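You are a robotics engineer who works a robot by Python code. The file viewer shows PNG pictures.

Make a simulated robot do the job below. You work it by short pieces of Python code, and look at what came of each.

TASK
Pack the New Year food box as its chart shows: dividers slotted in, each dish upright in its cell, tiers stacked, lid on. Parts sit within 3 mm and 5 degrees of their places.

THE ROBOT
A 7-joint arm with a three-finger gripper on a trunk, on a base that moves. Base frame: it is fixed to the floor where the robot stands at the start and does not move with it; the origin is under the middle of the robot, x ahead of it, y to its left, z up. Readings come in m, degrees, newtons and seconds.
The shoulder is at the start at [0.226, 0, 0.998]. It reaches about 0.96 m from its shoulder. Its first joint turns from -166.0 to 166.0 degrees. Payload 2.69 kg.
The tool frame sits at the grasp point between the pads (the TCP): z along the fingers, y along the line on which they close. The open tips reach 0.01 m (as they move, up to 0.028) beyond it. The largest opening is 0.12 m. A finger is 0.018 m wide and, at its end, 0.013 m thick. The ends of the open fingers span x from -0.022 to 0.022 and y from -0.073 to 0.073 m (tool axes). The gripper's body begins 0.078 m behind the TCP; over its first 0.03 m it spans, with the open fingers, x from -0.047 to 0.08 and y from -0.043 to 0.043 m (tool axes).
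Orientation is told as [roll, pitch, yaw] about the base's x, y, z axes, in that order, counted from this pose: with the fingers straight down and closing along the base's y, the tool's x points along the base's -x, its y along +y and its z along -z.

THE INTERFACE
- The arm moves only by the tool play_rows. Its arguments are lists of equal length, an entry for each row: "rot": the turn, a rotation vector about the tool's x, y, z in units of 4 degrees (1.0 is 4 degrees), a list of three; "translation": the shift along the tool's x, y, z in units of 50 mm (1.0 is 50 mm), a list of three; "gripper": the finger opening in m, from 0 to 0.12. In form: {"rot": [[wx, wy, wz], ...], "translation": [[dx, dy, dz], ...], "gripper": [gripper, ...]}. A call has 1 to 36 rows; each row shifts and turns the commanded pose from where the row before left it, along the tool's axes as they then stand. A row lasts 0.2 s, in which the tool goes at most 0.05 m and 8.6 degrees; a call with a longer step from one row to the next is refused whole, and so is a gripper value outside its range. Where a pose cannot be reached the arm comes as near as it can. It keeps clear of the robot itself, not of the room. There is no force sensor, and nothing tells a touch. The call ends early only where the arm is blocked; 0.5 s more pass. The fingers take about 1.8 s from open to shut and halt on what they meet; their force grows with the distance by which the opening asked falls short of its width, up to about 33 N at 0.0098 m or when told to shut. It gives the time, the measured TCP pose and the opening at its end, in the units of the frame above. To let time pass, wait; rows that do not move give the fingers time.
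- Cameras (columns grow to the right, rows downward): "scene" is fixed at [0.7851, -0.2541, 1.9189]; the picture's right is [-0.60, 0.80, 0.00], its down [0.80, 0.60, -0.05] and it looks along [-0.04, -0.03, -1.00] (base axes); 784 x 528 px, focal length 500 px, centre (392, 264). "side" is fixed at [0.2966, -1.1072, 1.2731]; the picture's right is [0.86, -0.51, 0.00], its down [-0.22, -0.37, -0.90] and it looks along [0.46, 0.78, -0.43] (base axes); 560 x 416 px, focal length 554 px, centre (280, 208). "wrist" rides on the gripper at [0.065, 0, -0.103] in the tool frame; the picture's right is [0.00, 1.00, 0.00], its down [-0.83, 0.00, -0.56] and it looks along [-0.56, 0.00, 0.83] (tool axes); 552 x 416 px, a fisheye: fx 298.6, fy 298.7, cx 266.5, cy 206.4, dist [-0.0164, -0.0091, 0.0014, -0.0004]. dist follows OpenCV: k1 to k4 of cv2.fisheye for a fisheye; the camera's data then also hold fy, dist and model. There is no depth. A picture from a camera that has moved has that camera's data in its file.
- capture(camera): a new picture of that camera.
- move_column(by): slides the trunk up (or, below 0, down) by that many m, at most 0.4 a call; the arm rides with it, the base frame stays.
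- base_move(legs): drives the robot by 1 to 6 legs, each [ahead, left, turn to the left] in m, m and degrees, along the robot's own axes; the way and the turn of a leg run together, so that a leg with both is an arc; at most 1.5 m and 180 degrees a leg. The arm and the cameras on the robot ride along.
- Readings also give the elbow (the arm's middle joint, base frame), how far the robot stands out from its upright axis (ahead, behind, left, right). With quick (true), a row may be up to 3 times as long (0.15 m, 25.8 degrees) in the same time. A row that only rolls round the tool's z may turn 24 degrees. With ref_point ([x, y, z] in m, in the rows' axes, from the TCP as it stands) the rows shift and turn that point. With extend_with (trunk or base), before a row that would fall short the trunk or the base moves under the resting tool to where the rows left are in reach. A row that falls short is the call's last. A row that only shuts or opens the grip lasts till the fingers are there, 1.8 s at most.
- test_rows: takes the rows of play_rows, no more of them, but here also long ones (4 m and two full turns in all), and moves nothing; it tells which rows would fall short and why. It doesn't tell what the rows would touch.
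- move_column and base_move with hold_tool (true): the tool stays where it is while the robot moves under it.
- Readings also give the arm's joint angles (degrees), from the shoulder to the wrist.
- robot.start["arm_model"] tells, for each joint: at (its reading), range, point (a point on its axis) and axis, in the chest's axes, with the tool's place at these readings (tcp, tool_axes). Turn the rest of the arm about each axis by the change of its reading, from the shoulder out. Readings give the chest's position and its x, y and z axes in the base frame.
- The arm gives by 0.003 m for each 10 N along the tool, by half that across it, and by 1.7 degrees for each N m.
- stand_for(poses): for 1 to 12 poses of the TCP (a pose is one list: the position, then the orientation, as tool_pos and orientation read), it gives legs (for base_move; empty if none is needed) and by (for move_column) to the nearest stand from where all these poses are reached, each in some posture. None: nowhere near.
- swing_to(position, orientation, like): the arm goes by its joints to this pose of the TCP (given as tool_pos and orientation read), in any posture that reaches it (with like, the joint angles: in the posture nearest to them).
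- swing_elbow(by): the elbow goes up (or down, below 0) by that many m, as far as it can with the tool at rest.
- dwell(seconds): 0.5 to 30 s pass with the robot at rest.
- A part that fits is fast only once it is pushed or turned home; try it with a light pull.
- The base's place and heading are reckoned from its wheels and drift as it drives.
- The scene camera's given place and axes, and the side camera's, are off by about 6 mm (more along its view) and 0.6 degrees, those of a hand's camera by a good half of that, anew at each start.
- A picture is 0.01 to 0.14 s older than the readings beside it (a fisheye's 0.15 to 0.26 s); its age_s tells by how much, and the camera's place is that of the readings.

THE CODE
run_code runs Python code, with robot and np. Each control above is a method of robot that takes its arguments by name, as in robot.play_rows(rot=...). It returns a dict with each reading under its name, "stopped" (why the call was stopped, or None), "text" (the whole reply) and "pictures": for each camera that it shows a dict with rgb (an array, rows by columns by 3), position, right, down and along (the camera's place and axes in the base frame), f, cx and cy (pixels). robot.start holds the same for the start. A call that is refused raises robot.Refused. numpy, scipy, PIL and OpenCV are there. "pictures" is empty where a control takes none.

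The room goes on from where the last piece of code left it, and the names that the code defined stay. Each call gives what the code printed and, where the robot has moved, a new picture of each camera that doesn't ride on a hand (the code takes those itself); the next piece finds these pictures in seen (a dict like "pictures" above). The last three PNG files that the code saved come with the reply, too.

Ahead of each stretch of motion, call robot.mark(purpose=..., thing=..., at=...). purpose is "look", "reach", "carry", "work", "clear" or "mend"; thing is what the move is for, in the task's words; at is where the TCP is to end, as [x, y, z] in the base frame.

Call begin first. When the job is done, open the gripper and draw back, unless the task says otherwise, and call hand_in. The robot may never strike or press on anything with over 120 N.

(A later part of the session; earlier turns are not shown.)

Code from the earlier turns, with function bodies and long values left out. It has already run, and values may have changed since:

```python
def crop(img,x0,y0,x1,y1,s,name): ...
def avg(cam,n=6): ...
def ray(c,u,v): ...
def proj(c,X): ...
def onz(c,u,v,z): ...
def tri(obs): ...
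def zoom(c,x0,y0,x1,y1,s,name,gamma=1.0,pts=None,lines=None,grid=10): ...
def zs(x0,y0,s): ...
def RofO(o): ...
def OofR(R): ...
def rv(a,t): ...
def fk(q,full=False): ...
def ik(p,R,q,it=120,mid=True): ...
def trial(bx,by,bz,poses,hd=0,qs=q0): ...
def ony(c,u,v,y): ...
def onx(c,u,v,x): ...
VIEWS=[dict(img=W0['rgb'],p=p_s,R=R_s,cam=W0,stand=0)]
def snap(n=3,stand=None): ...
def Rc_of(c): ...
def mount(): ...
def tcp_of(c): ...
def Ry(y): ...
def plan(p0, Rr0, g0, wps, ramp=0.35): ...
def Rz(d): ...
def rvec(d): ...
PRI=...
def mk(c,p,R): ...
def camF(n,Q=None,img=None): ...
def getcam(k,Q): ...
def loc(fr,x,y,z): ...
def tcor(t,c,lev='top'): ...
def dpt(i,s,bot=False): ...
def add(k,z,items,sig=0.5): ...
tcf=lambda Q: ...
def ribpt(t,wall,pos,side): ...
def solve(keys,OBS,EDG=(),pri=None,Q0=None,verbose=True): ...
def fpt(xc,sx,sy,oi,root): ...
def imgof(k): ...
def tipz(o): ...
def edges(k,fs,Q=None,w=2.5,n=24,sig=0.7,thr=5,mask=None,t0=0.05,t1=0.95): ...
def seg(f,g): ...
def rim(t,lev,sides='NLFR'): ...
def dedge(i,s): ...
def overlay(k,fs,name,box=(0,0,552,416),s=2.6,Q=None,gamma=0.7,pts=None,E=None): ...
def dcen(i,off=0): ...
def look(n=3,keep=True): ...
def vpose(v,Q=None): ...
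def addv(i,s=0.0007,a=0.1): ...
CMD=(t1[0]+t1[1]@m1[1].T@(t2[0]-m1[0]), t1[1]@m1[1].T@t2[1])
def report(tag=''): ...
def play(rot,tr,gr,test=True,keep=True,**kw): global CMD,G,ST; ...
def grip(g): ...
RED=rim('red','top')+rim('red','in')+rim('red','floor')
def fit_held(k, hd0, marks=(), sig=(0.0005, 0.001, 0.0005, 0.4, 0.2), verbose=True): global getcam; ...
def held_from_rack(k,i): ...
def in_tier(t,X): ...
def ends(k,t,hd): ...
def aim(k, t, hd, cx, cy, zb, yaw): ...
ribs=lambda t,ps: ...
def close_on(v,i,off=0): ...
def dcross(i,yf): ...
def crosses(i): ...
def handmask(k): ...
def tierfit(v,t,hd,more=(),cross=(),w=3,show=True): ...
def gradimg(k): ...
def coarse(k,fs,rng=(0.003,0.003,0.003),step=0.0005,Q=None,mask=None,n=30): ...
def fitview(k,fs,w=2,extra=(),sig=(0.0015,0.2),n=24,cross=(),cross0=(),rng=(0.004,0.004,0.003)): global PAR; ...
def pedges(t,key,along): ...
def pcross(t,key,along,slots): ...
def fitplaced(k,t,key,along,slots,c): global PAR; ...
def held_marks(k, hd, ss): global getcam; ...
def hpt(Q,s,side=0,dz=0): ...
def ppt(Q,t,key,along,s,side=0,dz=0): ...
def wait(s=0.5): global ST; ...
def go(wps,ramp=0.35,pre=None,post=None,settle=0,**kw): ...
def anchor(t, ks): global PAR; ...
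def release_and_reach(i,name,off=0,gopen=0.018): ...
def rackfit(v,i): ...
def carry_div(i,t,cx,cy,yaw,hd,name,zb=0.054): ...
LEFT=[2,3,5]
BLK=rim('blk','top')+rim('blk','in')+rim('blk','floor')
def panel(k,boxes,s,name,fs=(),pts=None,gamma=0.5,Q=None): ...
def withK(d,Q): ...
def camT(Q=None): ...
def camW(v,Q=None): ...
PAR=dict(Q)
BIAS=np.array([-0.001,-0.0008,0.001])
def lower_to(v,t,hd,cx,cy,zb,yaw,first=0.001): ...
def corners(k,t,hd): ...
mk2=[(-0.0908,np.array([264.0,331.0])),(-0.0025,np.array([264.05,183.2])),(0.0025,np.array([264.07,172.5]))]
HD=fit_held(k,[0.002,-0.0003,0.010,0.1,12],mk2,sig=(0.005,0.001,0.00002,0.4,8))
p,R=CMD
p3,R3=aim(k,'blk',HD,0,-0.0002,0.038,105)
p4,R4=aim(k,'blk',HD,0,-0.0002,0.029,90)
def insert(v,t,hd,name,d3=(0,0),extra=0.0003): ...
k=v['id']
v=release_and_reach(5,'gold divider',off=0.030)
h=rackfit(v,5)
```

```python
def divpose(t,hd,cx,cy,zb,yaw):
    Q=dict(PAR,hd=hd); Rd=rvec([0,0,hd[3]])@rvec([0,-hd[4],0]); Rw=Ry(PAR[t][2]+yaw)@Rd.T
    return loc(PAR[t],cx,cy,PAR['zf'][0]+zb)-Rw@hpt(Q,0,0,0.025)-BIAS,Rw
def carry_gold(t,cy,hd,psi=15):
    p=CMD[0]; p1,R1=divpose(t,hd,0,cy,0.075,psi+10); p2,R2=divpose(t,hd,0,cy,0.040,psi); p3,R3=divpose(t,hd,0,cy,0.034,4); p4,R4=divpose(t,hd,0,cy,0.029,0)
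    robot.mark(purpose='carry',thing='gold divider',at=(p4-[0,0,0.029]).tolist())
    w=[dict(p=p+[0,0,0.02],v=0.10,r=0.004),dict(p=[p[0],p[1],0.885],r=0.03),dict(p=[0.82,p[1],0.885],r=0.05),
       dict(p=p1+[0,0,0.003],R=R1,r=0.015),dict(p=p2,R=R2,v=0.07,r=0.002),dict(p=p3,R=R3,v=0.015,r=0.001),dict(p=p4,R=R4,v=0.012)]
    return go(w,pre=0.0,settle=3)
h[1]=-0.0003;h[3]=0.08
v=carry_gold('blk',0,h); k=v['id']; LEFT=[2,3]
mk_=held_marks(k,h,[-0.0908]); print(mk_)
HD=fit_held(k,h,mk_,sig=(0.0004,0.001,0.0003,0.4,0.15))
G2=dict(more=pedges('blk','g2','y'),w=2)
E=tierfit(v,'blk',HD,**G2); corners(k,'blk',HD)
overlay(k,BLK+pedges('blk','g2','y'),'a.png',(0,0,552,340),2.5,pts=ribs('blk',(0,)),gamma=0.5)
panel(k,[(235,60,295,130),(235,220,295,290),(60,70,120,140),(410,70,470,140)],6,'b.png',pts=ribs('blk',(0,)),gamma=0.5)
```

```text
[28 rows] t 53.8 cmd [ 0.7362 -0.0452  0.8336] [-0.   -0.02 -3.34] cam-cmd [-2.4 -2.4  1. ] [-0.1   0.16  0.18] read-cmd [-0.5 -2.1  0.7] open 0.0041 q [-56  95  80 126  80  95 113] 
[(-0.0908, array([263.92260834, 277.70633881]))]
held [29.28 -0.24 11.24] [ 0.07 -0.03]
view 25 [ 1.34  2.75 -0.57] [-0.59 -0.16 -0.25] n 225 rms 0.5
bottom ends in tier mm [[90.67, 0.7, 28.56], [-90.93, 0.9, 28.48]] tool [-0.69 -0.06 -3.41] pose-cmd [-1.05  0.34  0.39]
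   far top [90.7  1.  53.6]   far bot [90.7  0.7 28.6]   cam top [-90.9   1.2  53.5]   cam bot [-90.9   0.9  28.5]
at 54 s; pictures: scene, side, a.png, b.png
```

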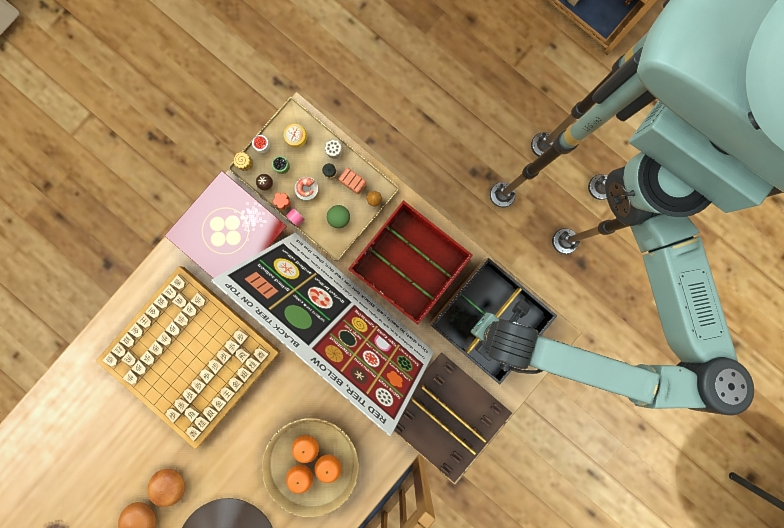

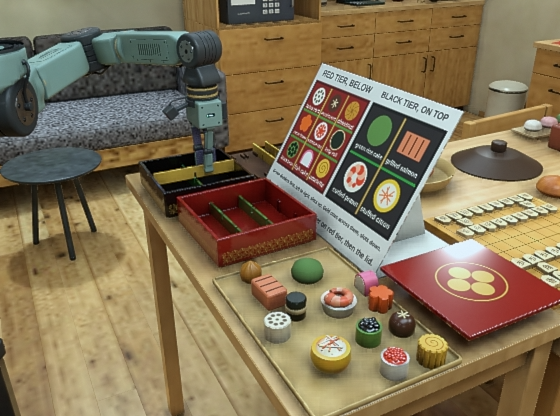

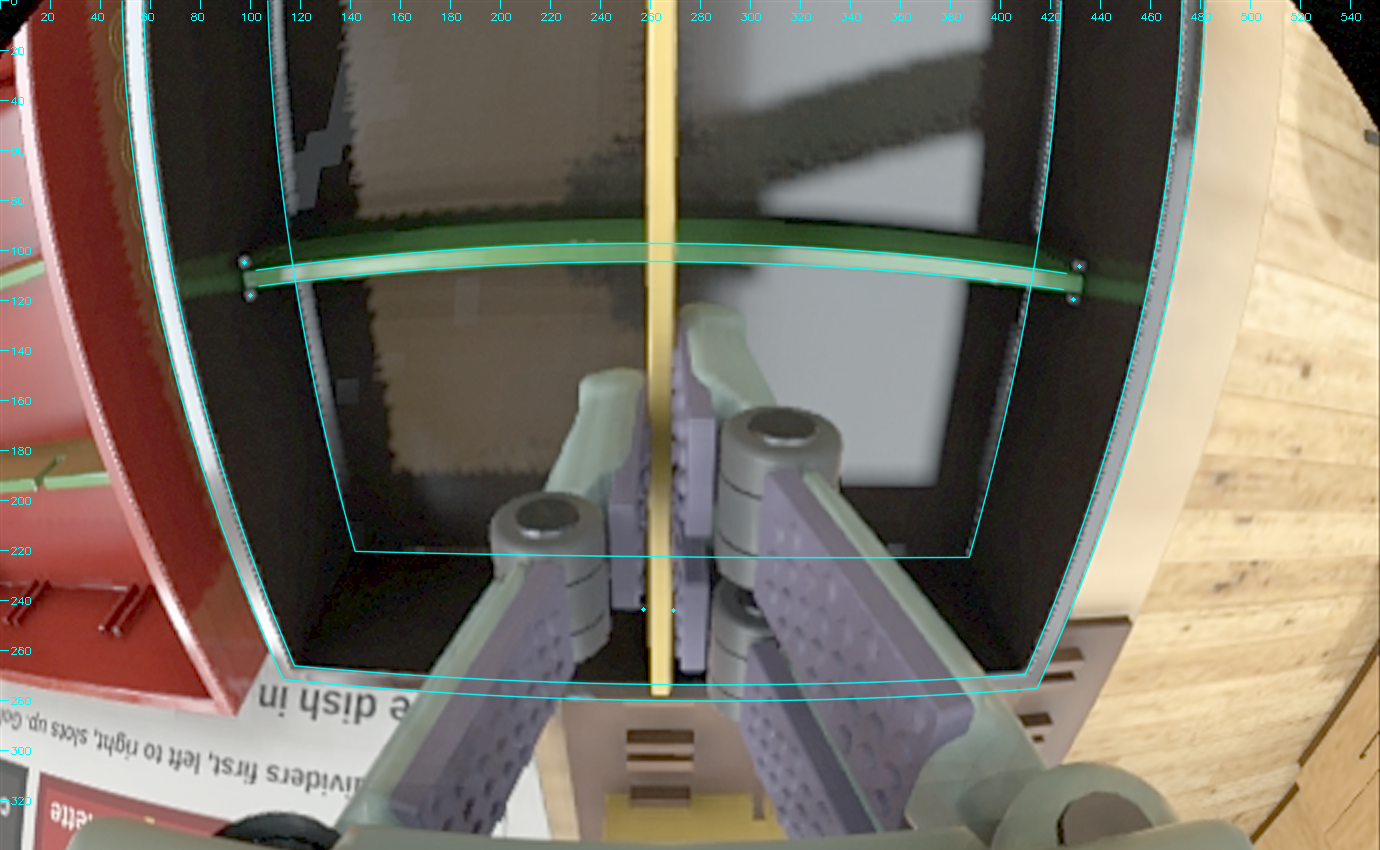

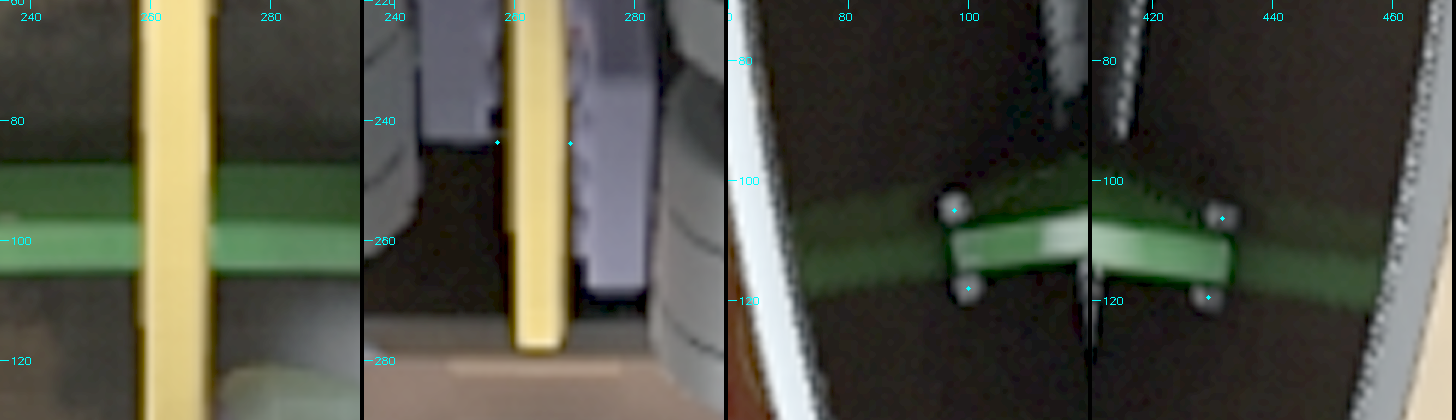

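```python
c=camW(v)
for px in[(97.4,111.3),(432.8,112.7)]: print((in_tier('blk',onz(c,*px,PAR['zf'][0]+0.025))*1000).round(2))
def pends(t,key,along): return [(lambda Q,y=s*0.0908:(ppt(Q,t,key,along,y,-1),ppt(Q,t,key,along,y,1))) for s in(-1,1)]
def trim(v,t,hd,cx,cy,zb,yaw):
    # shift and turn about the upright only; level the length if it is off by much
    p,R=vpose(v); Q=dict(PAR,hd=hd); L=0.09; A,B=[p+R@hpt(Q,s,0,0.025) for s in(-L,L)]; c=(A+B)/2; d=B-A
    want=Ry(PAR[t][2]+yaw)[:,0]; a_=np.degrees(np.arctan2(np.cross(d,want)[2],d[:2]@want[:2]))
    Z=Rz(a_); cp,cR=v['cmd']; tg=loc(PAR[t],cx,cy,PAR['zf'][0]+zb)
    pn=tg+Z@(p-c); print('trim mm',((pn-p)*1000).round(2),'yaw',round(a_,2)); return cp+(pn-p),Z@cR
pc,Rc=trim(v,'blk',HD,0,0.0001,0.0262,0)
v=go([dict(p=pc,R=Rc,v=0.01)],settle=3); k=v['id']
G2=dict(more=pedges('blk','g2','y'),cross=pends('blk','g2','y'),w=2)
E=tierfit(v,'blk',HD,**G2)
panel(k,[(235,60,295,130),(235,220,295,290),(60,70,120,140),(410,70,470,140)],6,'b.png',pts=ribs('blk',(0,)),gamma=0.5)
```

```text
[ -0.27 -90.93  25.  ]
[-0.39 91.4  25.  ]
trim mm [ 0.09 -0.67 -2.32] yaw 0.06
[6 rows] t 55.1 cmd [ 0.7363 -0.0459  0.8313] [-0.   -0.02 -3.27] cam-cmd [-2.  -1.3  2. ] [-0.1   0.07  0.15] read-cmd [-1.9 -3.3 -0.2] open 0.0041 q [-56  94  81 126  81  95 113] 
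view 26 [ 0.82  1.94 -1.79] [-0.7  -0.14 -0.28] n 227 rms 0.47
bottom ends in tier mm [[90.68, 0.26, 26.12], [-90.91, 0.45, 25.81]] tool [-0.8  -0.13 -3.4 ] pose-cmd [-1.2   0.64  0.19]
at 55 s; pictures: scene, side, b.png
```

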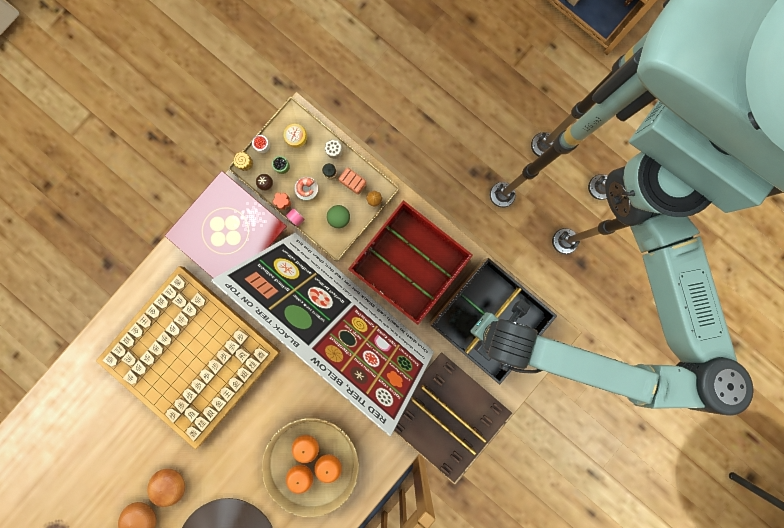

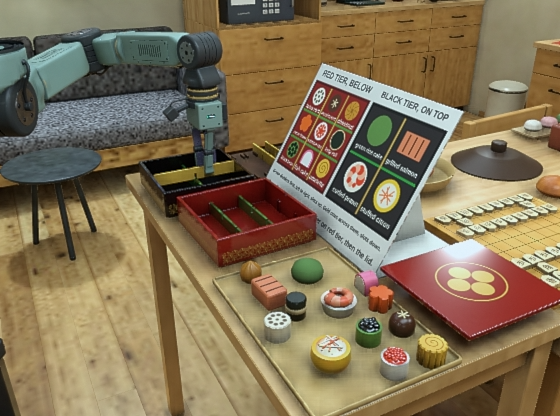

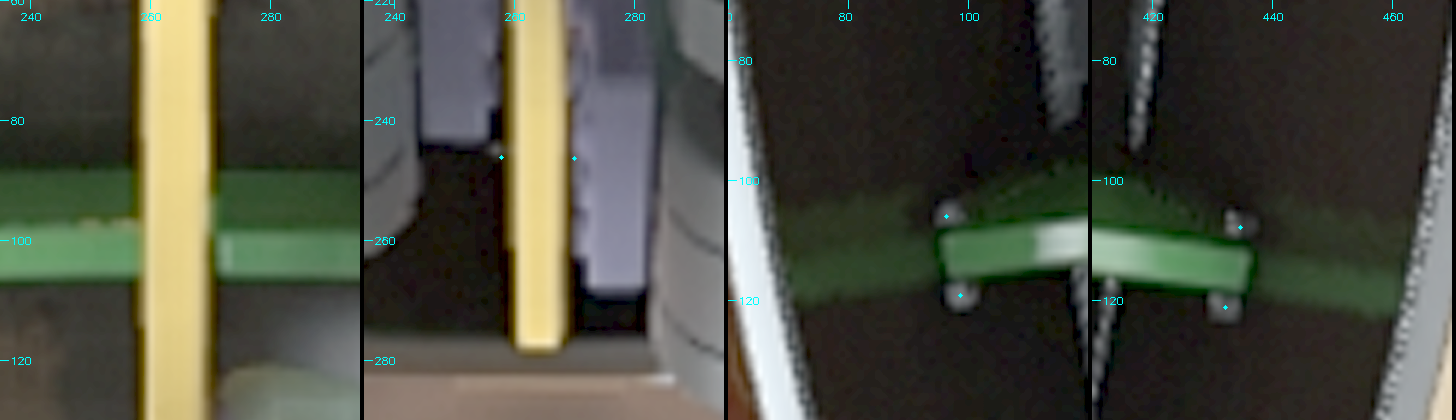

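```python
v=insert(v,'blk',HD,'gold divider',(-0.0001,-0.0002)); k=v['id']
print(held_marks(k,HD,[-0.0908]))
E=tierfit(v,'blk',HD,**G2)
overlay(k,BLK+pedges('blk','g2','y'),'a.png',(0,0,552,340),2.2,pts=ribs('blk',(0,)),gamma=0.5)
panel(k,[(235,80,295,150),(235,240,295,310)],7,'b.png',pts=ribs('blk',(0,)),gamma=0.5)
```

```text
[10 rows] t 57.2 cmd [ 0.7362 -0.0461  0.805 ] [-0.   -0.02 -3.27] cam-cmd [-1.2 -1.1  2.6] [-0.12  0.01  0.12] read-cmd [-0.8 -0.9  2. ] open 0.0041 q [-56  93  84 127  84  93 113] 
[(-0.0908, array([264.05346738, 277.71964855]))]
view 27 [ 0.04  2.2  -1.06] [-0.62 -0.08 -0.31] n 220 rms 0.45
bottom ends in tier mm [[90.57, 0.52, 1.21], [-91.02, 0.91, 0.92]] tool [-0.74 -0.13 -3.47] pose-cmd [-1.18  1.14  1.55]
at 57 s; pictures: scene, side, a.png, b.png
```

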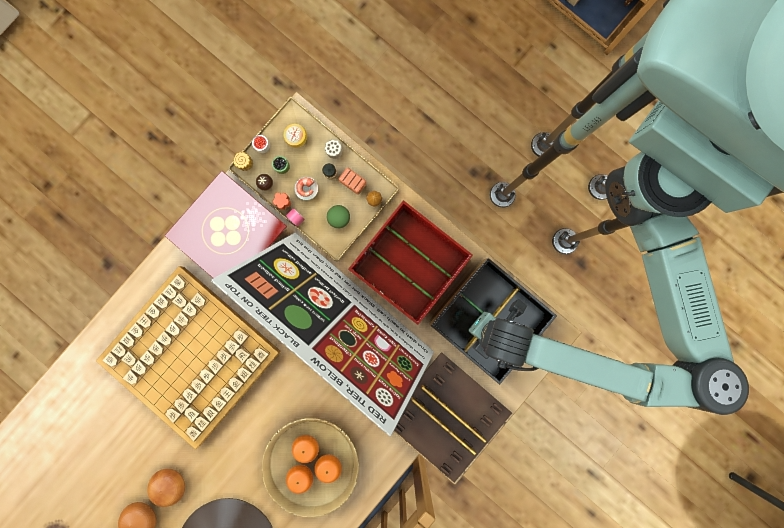

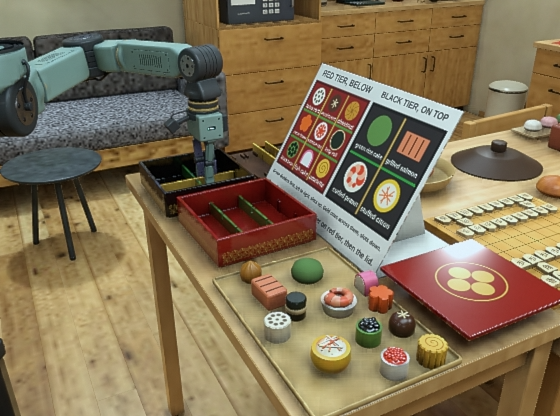

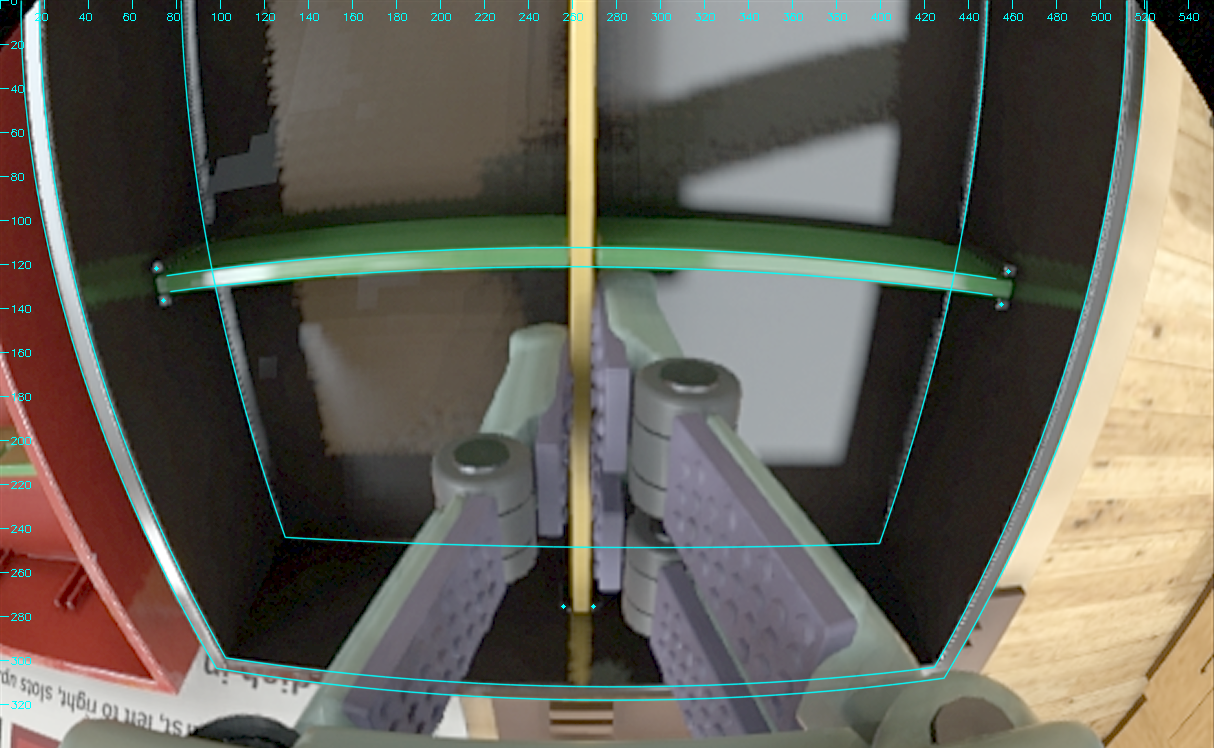

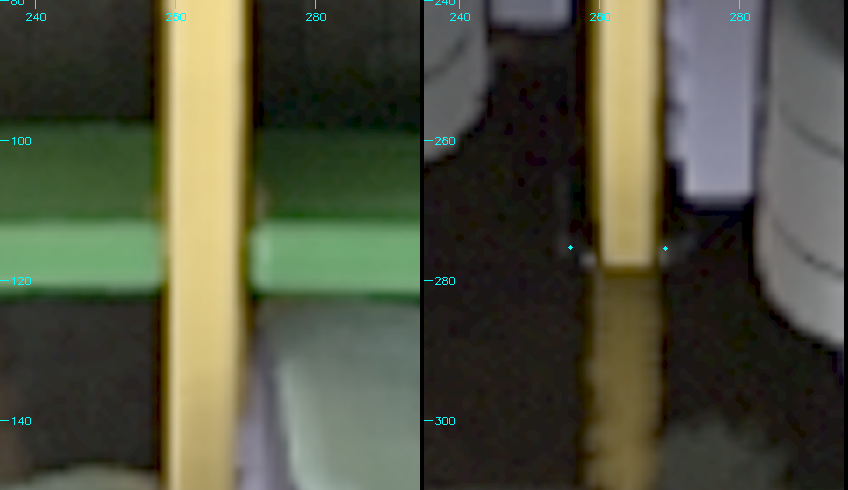

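```python
c=camW(VIEWS[18]); zs_=PAR['zdb'][0]
def in_rack(X): return Rz(-PAR['rack'][2])@(X-[PAR['rack'][0],PAR['rack'][1],0])
hs=tri([(c,256.5,252.7),(c,256.5,252.7)])[0] if 0 else None
yb=in_rack(onz(c,256.5,245.3,zs_))[1]
zt_=min(np.arange(zs_,zs_+0.012,0.0001),key=lambda z:abs(in_rack(onz(c,256.5,252.7,z))[1]-yb))
yn=in_rack(onz(c,255,43.8,zt_))[1]; print(yb,zt_-zs_,yn)
def sup(i,y): return [(lambda Q,s=s:(loc(Q['rack'],i*Q['pitch'][0]+s*0.0035,y,zt_),loc(Q['rack'],i*Q['pitch'][0]+s*0.0065,y,zt_))) for s in(-1,1)]
def rackfit(v,i):
    k=v['id']; E=fitview(k,[dedge(j,s) for j in LEFT for s in(-1,1)],w=2,n=16,cross=[c for j in LEFT if j!=i for c in crosses(j)],cross0=crosses(i)+sup(i,yn)+sup(i,yb),rng=(0.003,0,0.002 if len(LEFT)>1 else 0),sig=(0.0008,0.12))
    h=held_from_rack(k,i); print('divider in tool',(h[:3]*1000).round(2),h[3:].round(2)); return h
v=release_and_reach(3,'gold divider')
h=rackfit(v,3)
overlay(v['id'],[dedge(j,s) for j in LEFT for s in(-1,1)]+[c for j in LEFT for c in crosses(j)]+sup(3,yn)+sup(3,yb),'a.png',(150,0,420,330),3)
```

```text
0.05807592051091412 0.006799999999999251 -0.058078290179975026
[1 rows] t 58.0 cmd [ 0.7362 -0.0461  0.805 ] [-0.   -0.02 -3.27] cam-cmd [-1.6 -1.5  2.2] [-0.11  0.04  0.13] read-cmd [-0.9 -1.9 -1.2] open 0.0182 q [-56  93  84 127  84  93 112] 
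[24 rows] t 62.9 cmd [0.959  0.0105 0.8015] [-0.   0.  86.6] cam-cmd [-0.3 -1.6  3. ] [ 0.02 -0.05  0.05] read-cmd [-1.2 -1.6  0.6] open 0.0197 q [-40  98  93  78  82  88  56] 
view 29 [-1.15  0.26 -1.72] [-0.06  0.03 -0.01] n 48 rms 0.33
divider in tool [-0.59 -0.43 11.37] [0.04 0.04]
at 63 s; pictures: scene, side, a.png
```

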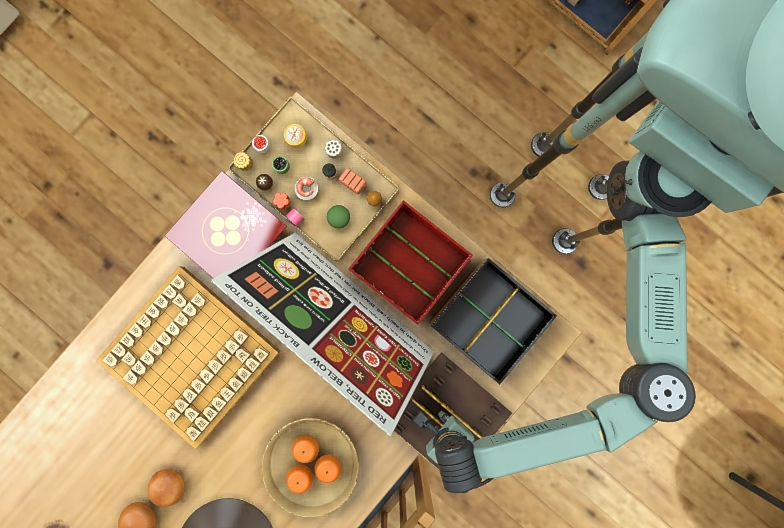

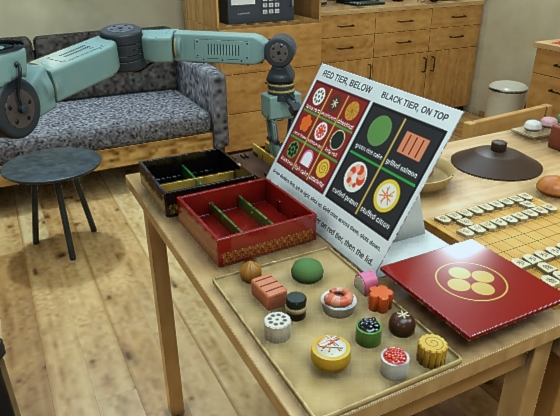

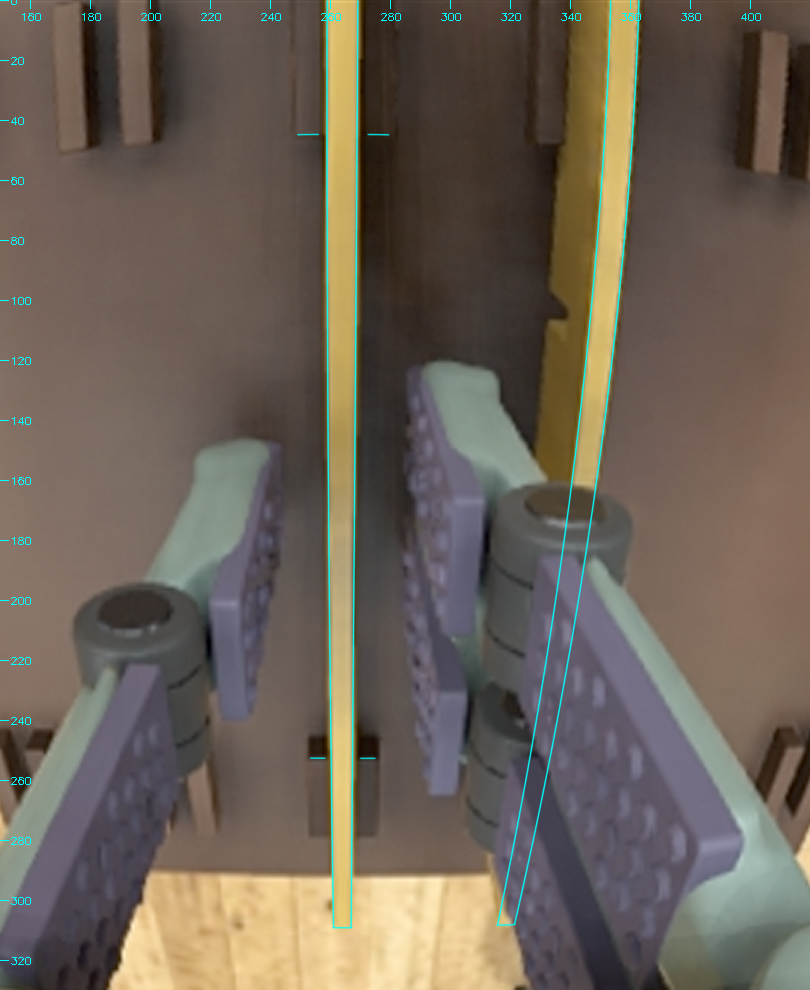

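```python
h[1]=-0.0003;h[3]=0.08
v=carry_gold('red',-0.0314,h); k=v['id']; LEFT=[2]
mk_=held_marks(k,h,[-0.0908]); print(mk_)
HD=fit_held(k,h,mk_,sig=(0.0004,0.001,0.0003,0.4,0.15))
GG=pedges('red','g0','y')+pedges('red','g1','y'); GC=pcross('red','g0','y',(-1,1))+pcross('red','g1','y',(-1,1))
GR=dict(more=GG,cross=GC,w=2)
E=tierfit(v,'red',HD,**GR)
overlay(k,RED+GG+GC,'a.png',(0,0,552,340),2.5,pts=ribs('red',(-1,1)),gamma=0.6)
panel(k,[(240,80,290,130),(240,250,290,320),(340,80,390,130),(320,170,370,220)],7,'b.png',pts=ribs('red',(-1,1)),gamma=0.6)
```

```text
[26 rows] t 68.9 cmd [ 0.7135 -0.2971  0.8336] [ 0.    0.04 -1.33] cam-cmd [-2.3 -0.6  2. ] [ 0.25 -0.16  0.23] read-cmd [-1.5 -1.9  0.6] open 0.0041 q [-16 100  86 110  79  90  87] 
[(-0.0908, array([264.03990823, 309.54370586]))]
held [-0.65 -0.29 11.13] [0.07 0.06]
view 30 [ 1.27  0.08 -1.13] [-0.01  0.06 -0.04] n 265 rms 0.37
bottom ends in tier mm [[90.89, -30.62, 29.25], [-90.7, -31.25, 28.89]] tool [ 0.24 -0.05 -1.14] pose-cmd [-1.02 -0.5   0.84]
at 69 s; pictures: scene, side, a.png, b.png
```

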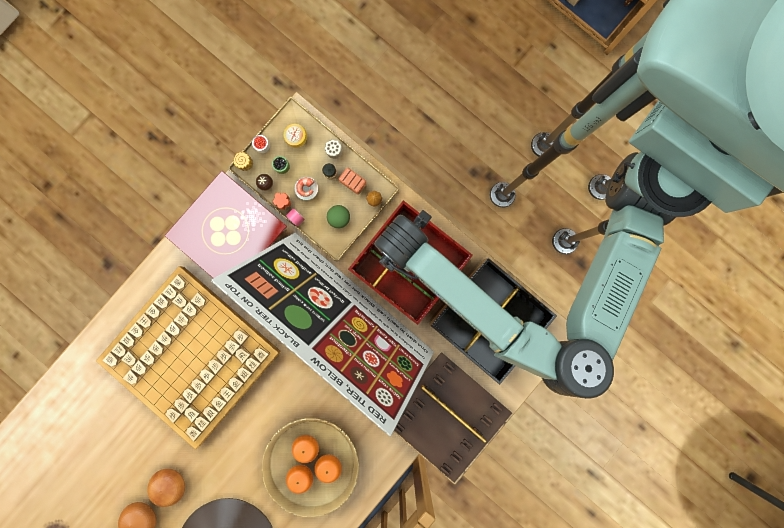

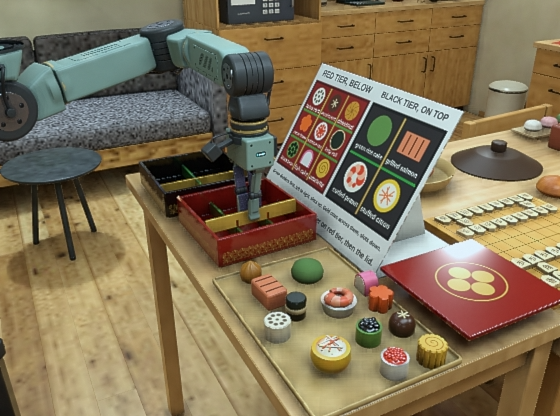

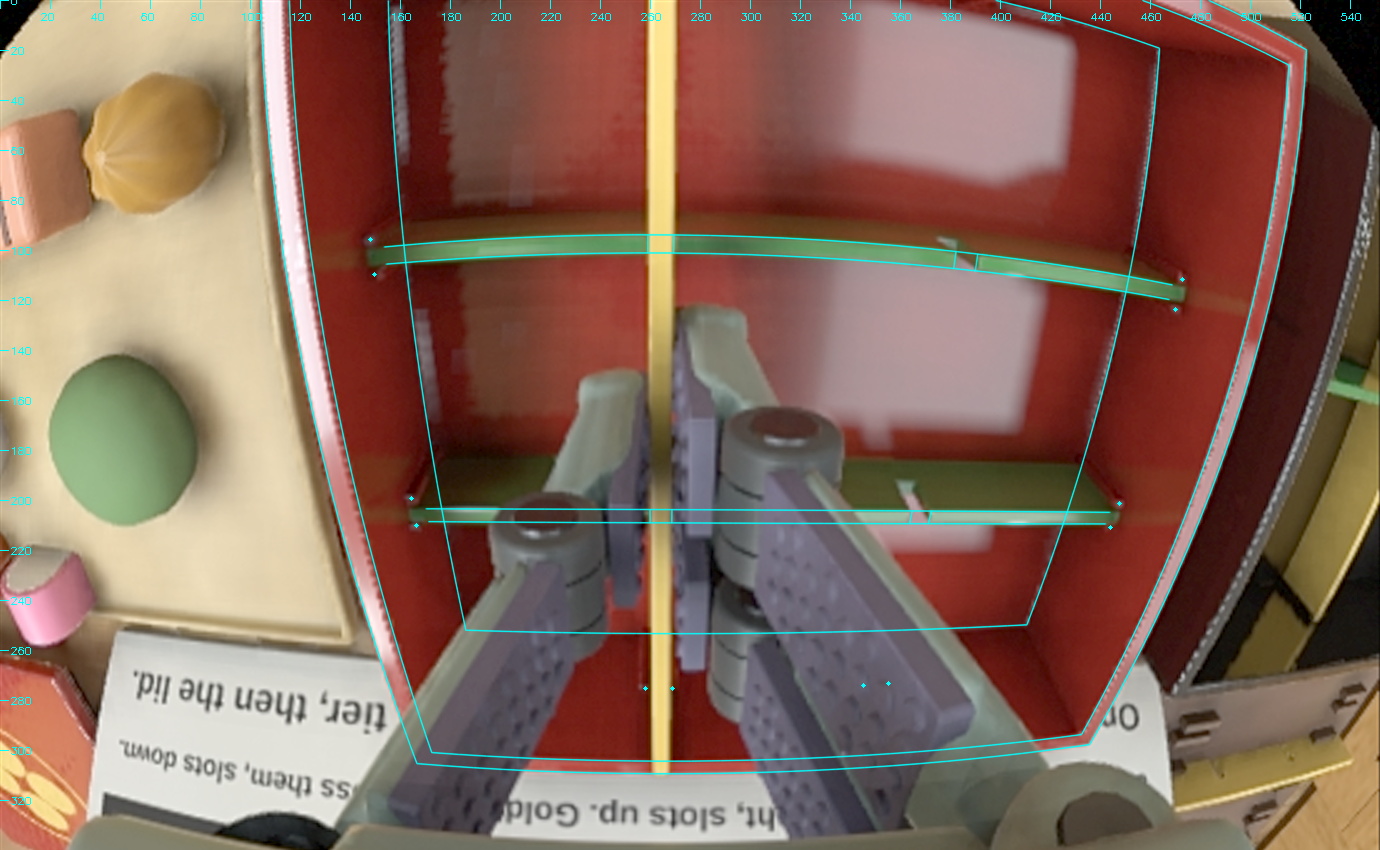

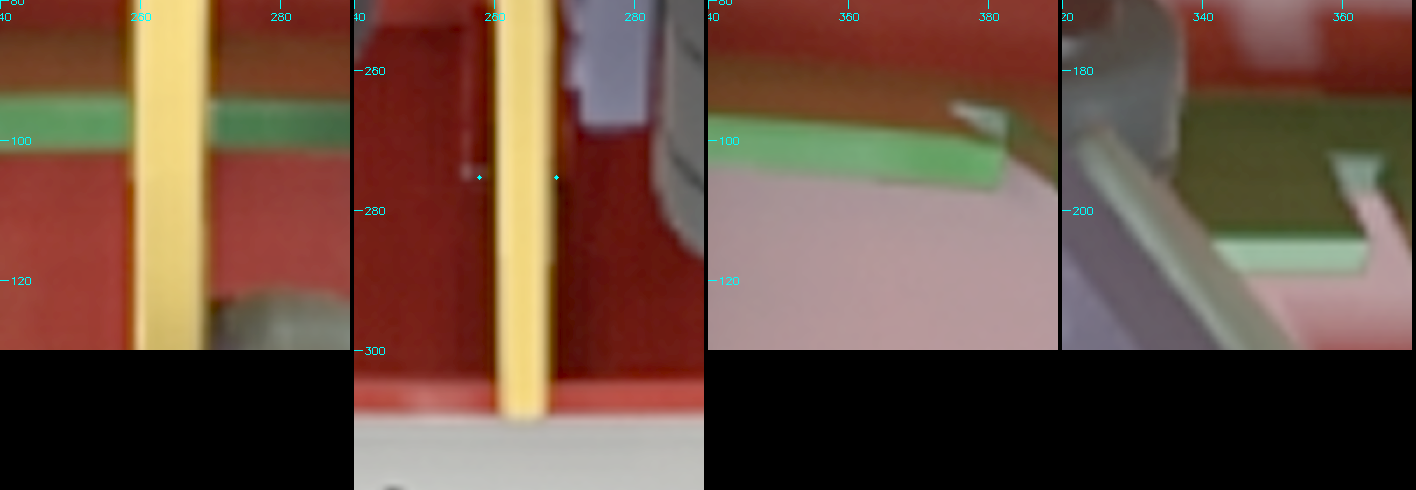

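```python
def trim_insert(v,t,hd,cx,cy,yaw,fitkw,name):
    pc,Rc=trim(v,t,hd,cx,cy,0.0263,yaw)
    v=go([dict(p=pc,R=Rc,v=0.01)],settle=3); k=v['id']
    tierfit(v,t,hd,**fitkw); E_=ends(k,t,hd); e=E_[:,1]-cy
    if np.abs(e).max()>0.0005: print('not aligned',e); return v
    v=insert(v,t,hd,name,(-(E_[:,0].mean()-cx)*0.7,-e.mean()*0.8)); print(held_marks(v['id'],hd,[-0.0908])); tierfit(v,t,hd,**fitkw); return v
v=trim_insert(v,'red',HD,0.0001,-0.0312,0,GR,'gold divider'); k=v['id']
overlay(k,RED+GG,'a.png',(0,0,552,340),2.2,pts=ribs('red',(-1,1)),gamma=0.6)
panel(k,[(240,90,290,140),(240,270,290,325)],7,'b.png',pts=ribs('red',(-1,1)),gamma=0.6)
```

```text
trim mm [-0.   -0.27 -2.77] yaw -0.2
[6 rows] t 70.2 cmd [ 0.7135 -0.2974  0.8308] [ 0.    0.04 -1.53] cam-cmd [-1.6 -0.4  1.7] [ 0.31 -0.21 -0.17] read-cmd [-1.5 -0.7  0.7] open 0.0041 q [-16 100  86 110  80  90  87] 
view 31 [ 0.5   0.06 -0.47] [-0.05  0.09  0.02] n 262 rms 0.38
bottom ends in tier mm [[90.82, -31.55, 26.91], [-90.77, -30.47, 26.47]] tool [ 0.26 -0.08 -1.68] pose-cmd [-1.11 -0.32  1.22]
bottom ends in tier mm [[90.82, -31.55, 26.91], [-90.77, -30.47, 26.47]] tool [ 0.26 -0.08 -1.68] pose-cmd [-1.11 -0.32  1.22]
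not aligned [-0.00035208  0.00072747]
at 70 s; pictures: scene, side, a.png, b.png
```

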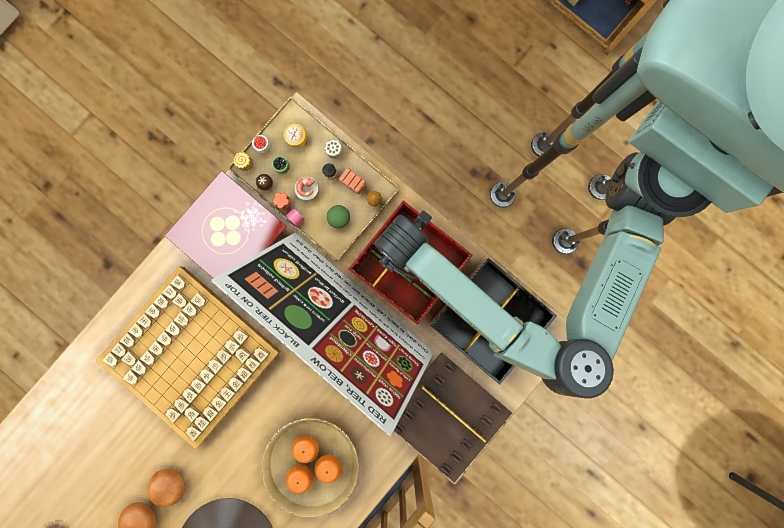

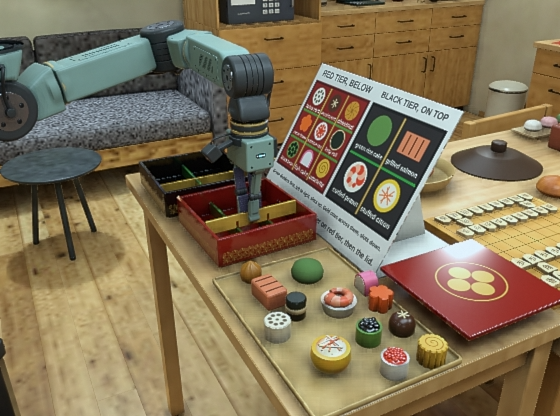

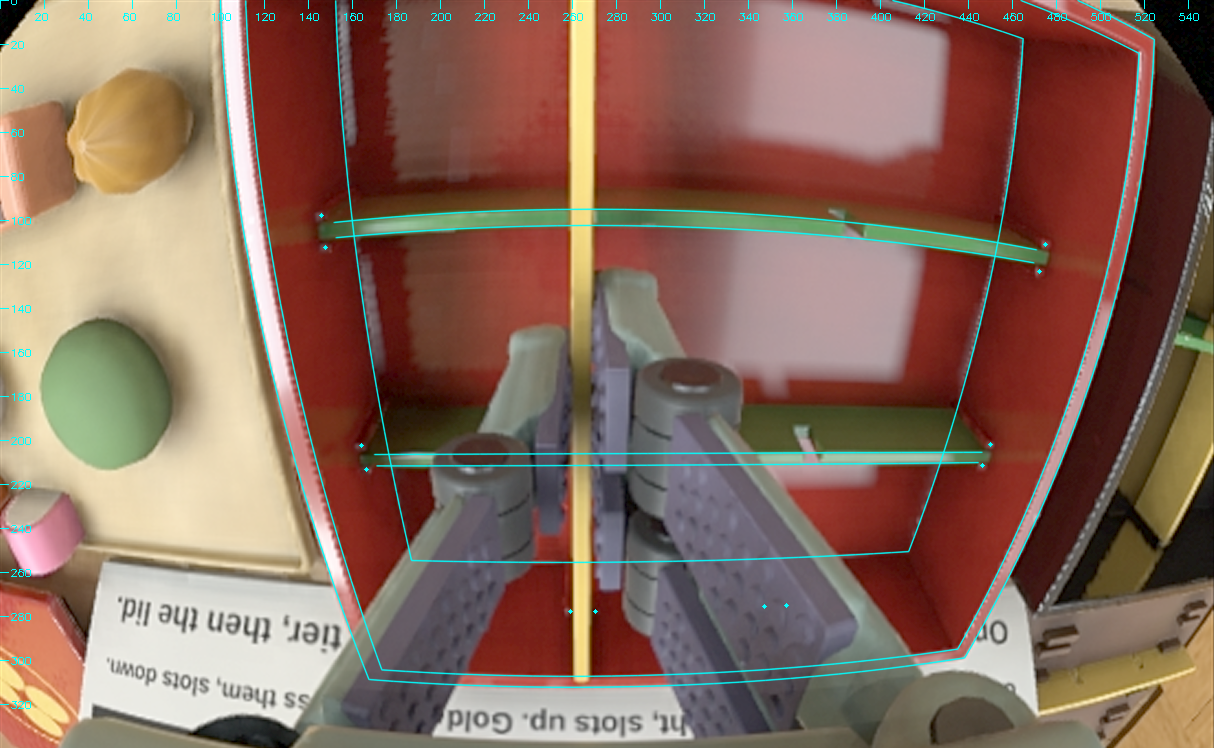

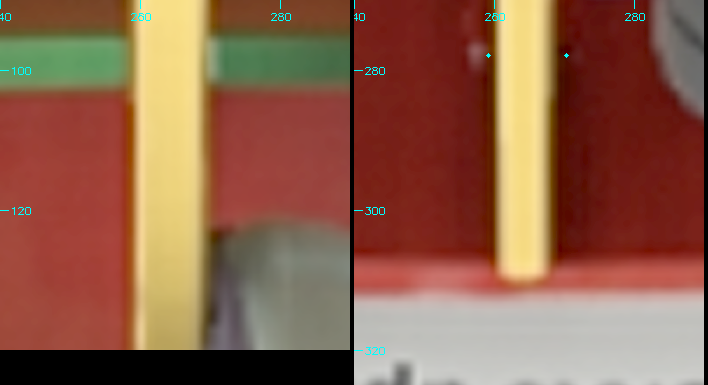

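```python
v=go([dict(p=CMD[0]+[0,-0.0002,-0.0006],R=Rz(0.2)@CMD[1],v=0.01)],ramp=0.1,settle=3); k=v['id']
E=tierfit(v,'red',HD,**GR)
panel(k,[(240,90,290,140),(240,270,290,325)],7,'b.png',pts=ribs('red',(-1,1)),gamma=0.6)
```

```text
[4 rows] t 71.1 cmd [ 0.7135 -0.2976  0.8302] [ 0.    0.04 -1.33] cam-cmd [-1.8 -1.   1.7] [ 0.23 -0.06 -0.2 ] read-cmd [-1.1 -1.8  0.3] open 0.0041 q [-16 100  87 110  80  90  87] 
view 32 [ 0.76  0.8  -0.73] [ 0.03  0.06 -0.03] n 261 rms 0.36
bottom ends in tier mm [[90.82, -31.48, 25.88], [-90.77, -30.79, 25.84]] tool [ 0.26  0.05 -1.56] pose-cmd [-1.02 -0.24  1.  ]
at 71 s; pictures: scene, side, b.png
```

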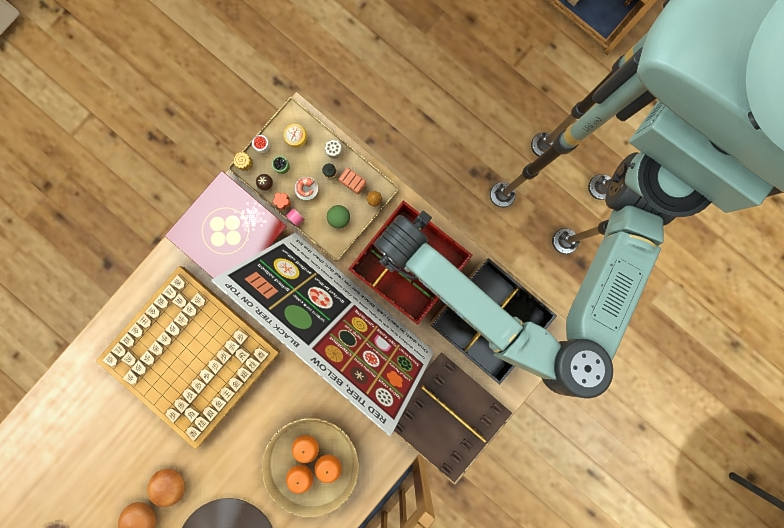

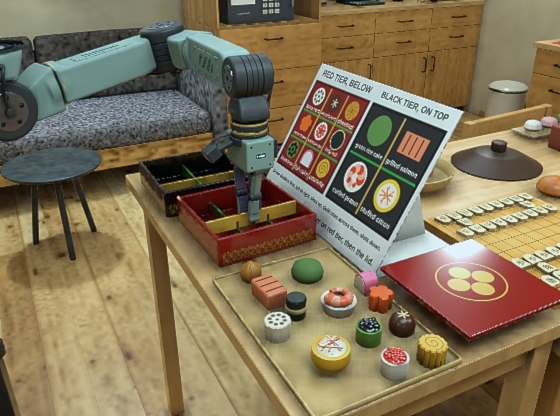

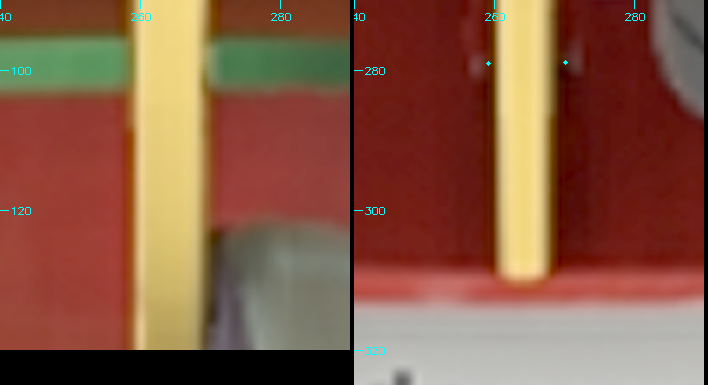

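```python
def insert(v,t,hd,name,d3=(0,0),extra=0.0003,dyaw=0):
    p=CMD[0]; pp,R=vpose(v); zb=in_tier(t,pp+R@hpt(dict(PAR,hd=hd),0,0,0.025))[2]; d=zb+extra
    robot.mark(purpose='work',thing=name,at=(p-[0,0,d]).tolist())
    return go([dict(p=p+[d3[0],d3[1],-0.001],R=Rz(dyaw)@CMD[1],v=0.007,r=0.0003),dict(p=p+[d3[0],d3[1],-0.008],v=0.02,r=0.001),dict(p=p+[d3[0],d3[1],-d],v=0.04)],settle=3)
v=insert(v,'red',HD,'gold divider',(0.0001,-0.0001),dyaw=0.1); k=v['id']
print(held_marks(k,HD,[-0.0908]))
E=tierfit(v,'red',HD,**GR)
overlay(k,RED+GG,'a.png',(0,0,552,340),2.2,pts=ribs('red',(-1,1)),gamma=0.6)
panel(k,[(240,90,290,140),(240,270,290,325)],7,'b.png',pts=ribs('red',(-1,1)),gamma=0.6)
```

```text
[10 rows] t 73.2 cmd [ 0.7136 -0.2977  0.804 ] [ 0.    0.04 -1.23] cam-cmd [-0.1 -2.2  3.4] [ 0.19 -0.03 -0.1 ] read-cmd [-1.7 -1.6  1.2] open 0.0041 q [-15  98  89 110  82  88  87] 
[(-0.0908, array([264.0897203, 309.4507026]))]
view 33 [-1.73  1.73 -0.62] [-0.09 -0.05  0.05] n 220 rms 0.47
bottom ends in tier mm [[90.15, -31.46, 1.68], [-91.44, -31.65, 1.38]] tool [ 0.1  -0.03 -1.28] pose-cmd [-1.86 -0.45  2.82]
at 73 s; pictures: scene, side, a.png, b.png
```

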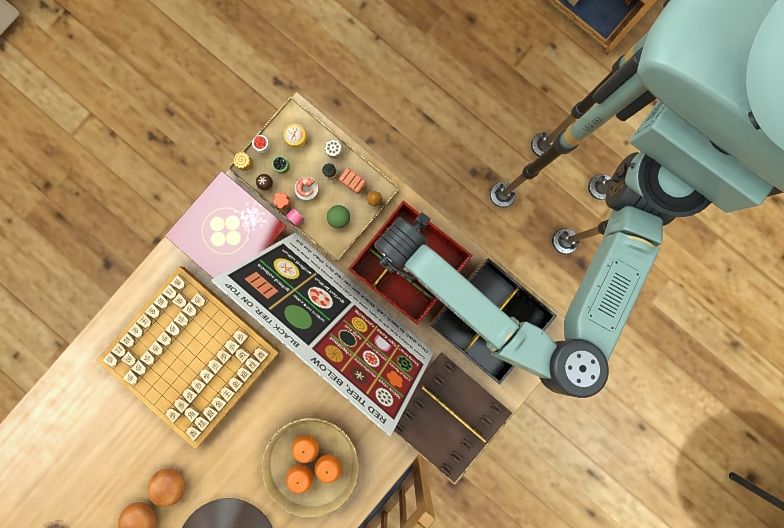

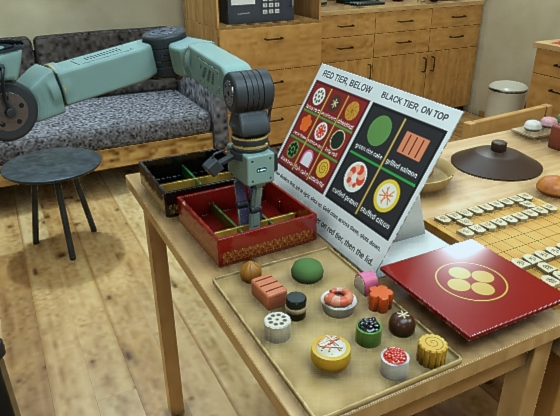

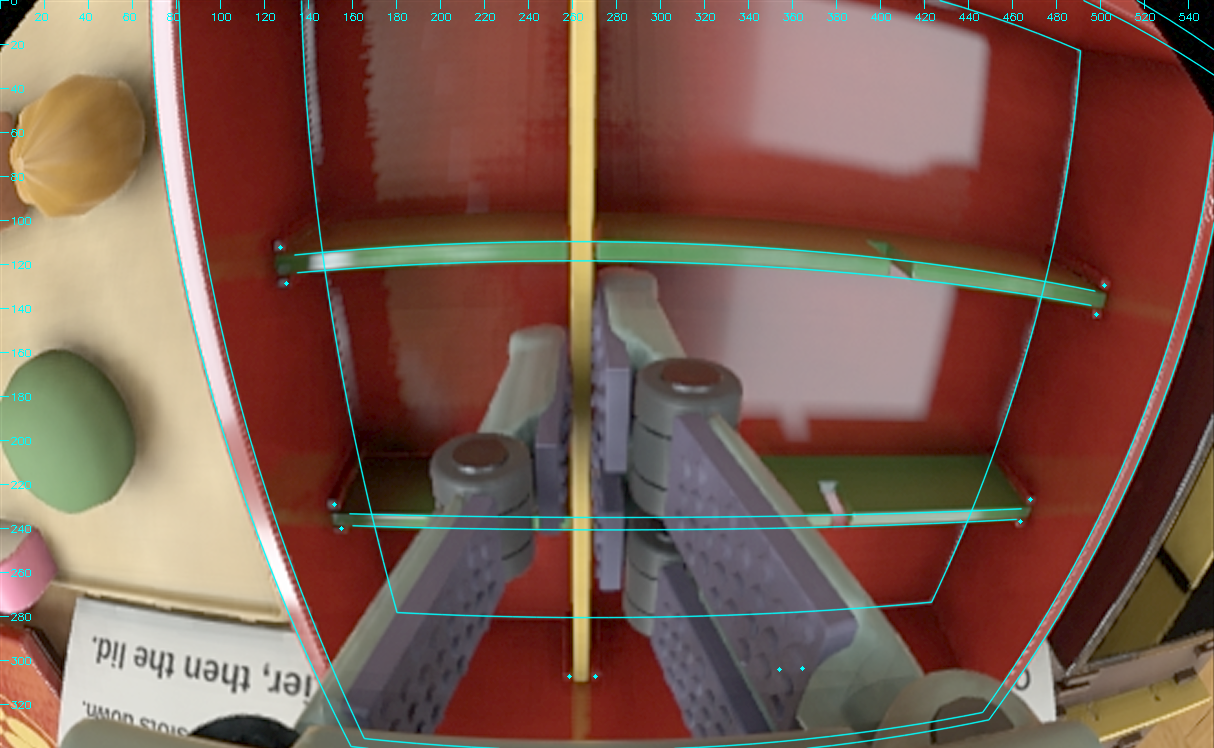

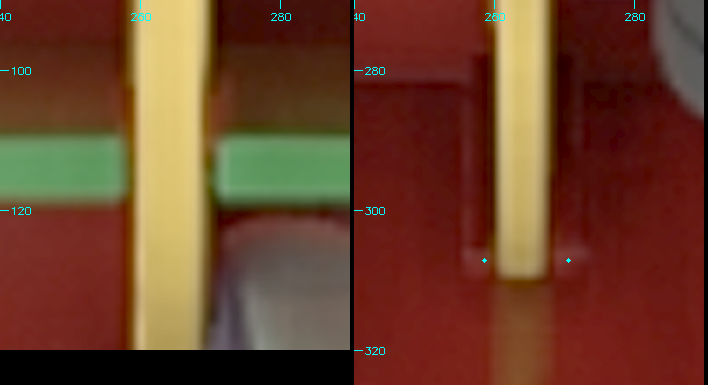

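```python
v=go([dict(p=CMD[0]+[0.0003,0,-0.0015],v=0.01)],ramp=0.1,keep=False)
v=release_and_reach(2,'gold divider')
h=rackfit(v,2)
overlay(v['id'],[dedge(j,s) for j in LEFT for s in(-1,1)]+[c for j in LEFT for c in crosses(j)]+sup(2,yn)+sup(2,yb),'a.png',(150,0,420,330),2.6)
```

```text
[2 rows] t 73.7 cmd [ 0.7139 -0.2977  0.8025] [ 0.    0.04 -1.23] cam-cmd [-0.4 -2.2  4.9] [ 0.18 -0.03 -0.07] read-cmd [-2.  -1.6  2.7] open 0.0041 q [-15  98  89 110  82  88  87] 
[1 rows] t 74.5 cmd [ 0.7139 -0.2977  0.8025] [ 0.    0.04 -1.23] cam-cmd [-2.  -2.6  1.5] [ 0.1  -0.07 -0.12] read-cmd [-1.8 -1.5  2.1] open 0.0181 q [-15  98  89 110  82  88  86] 
[23 rows] t 79.2 cmd [0.9243 0.0126 0.8015] [-0.  -0.  86.6] cam-cmd [-1.1 -0.9  1.6] [ 0.19 -0.09 -0.04] read-cmd [-1.7 -1.8  1.4] open 0.0195 q [-45  98  93  87  82  88  51] 
view 35 [-0.42 -0.08 -0.29] [-0.03  0.02  0.05] n 40 rms 0.29
divider in tool [-0.21 -0.45 11.4 ] [ 0.01 -0.16]
at 79 s; pictures: scene, side, a.png
```

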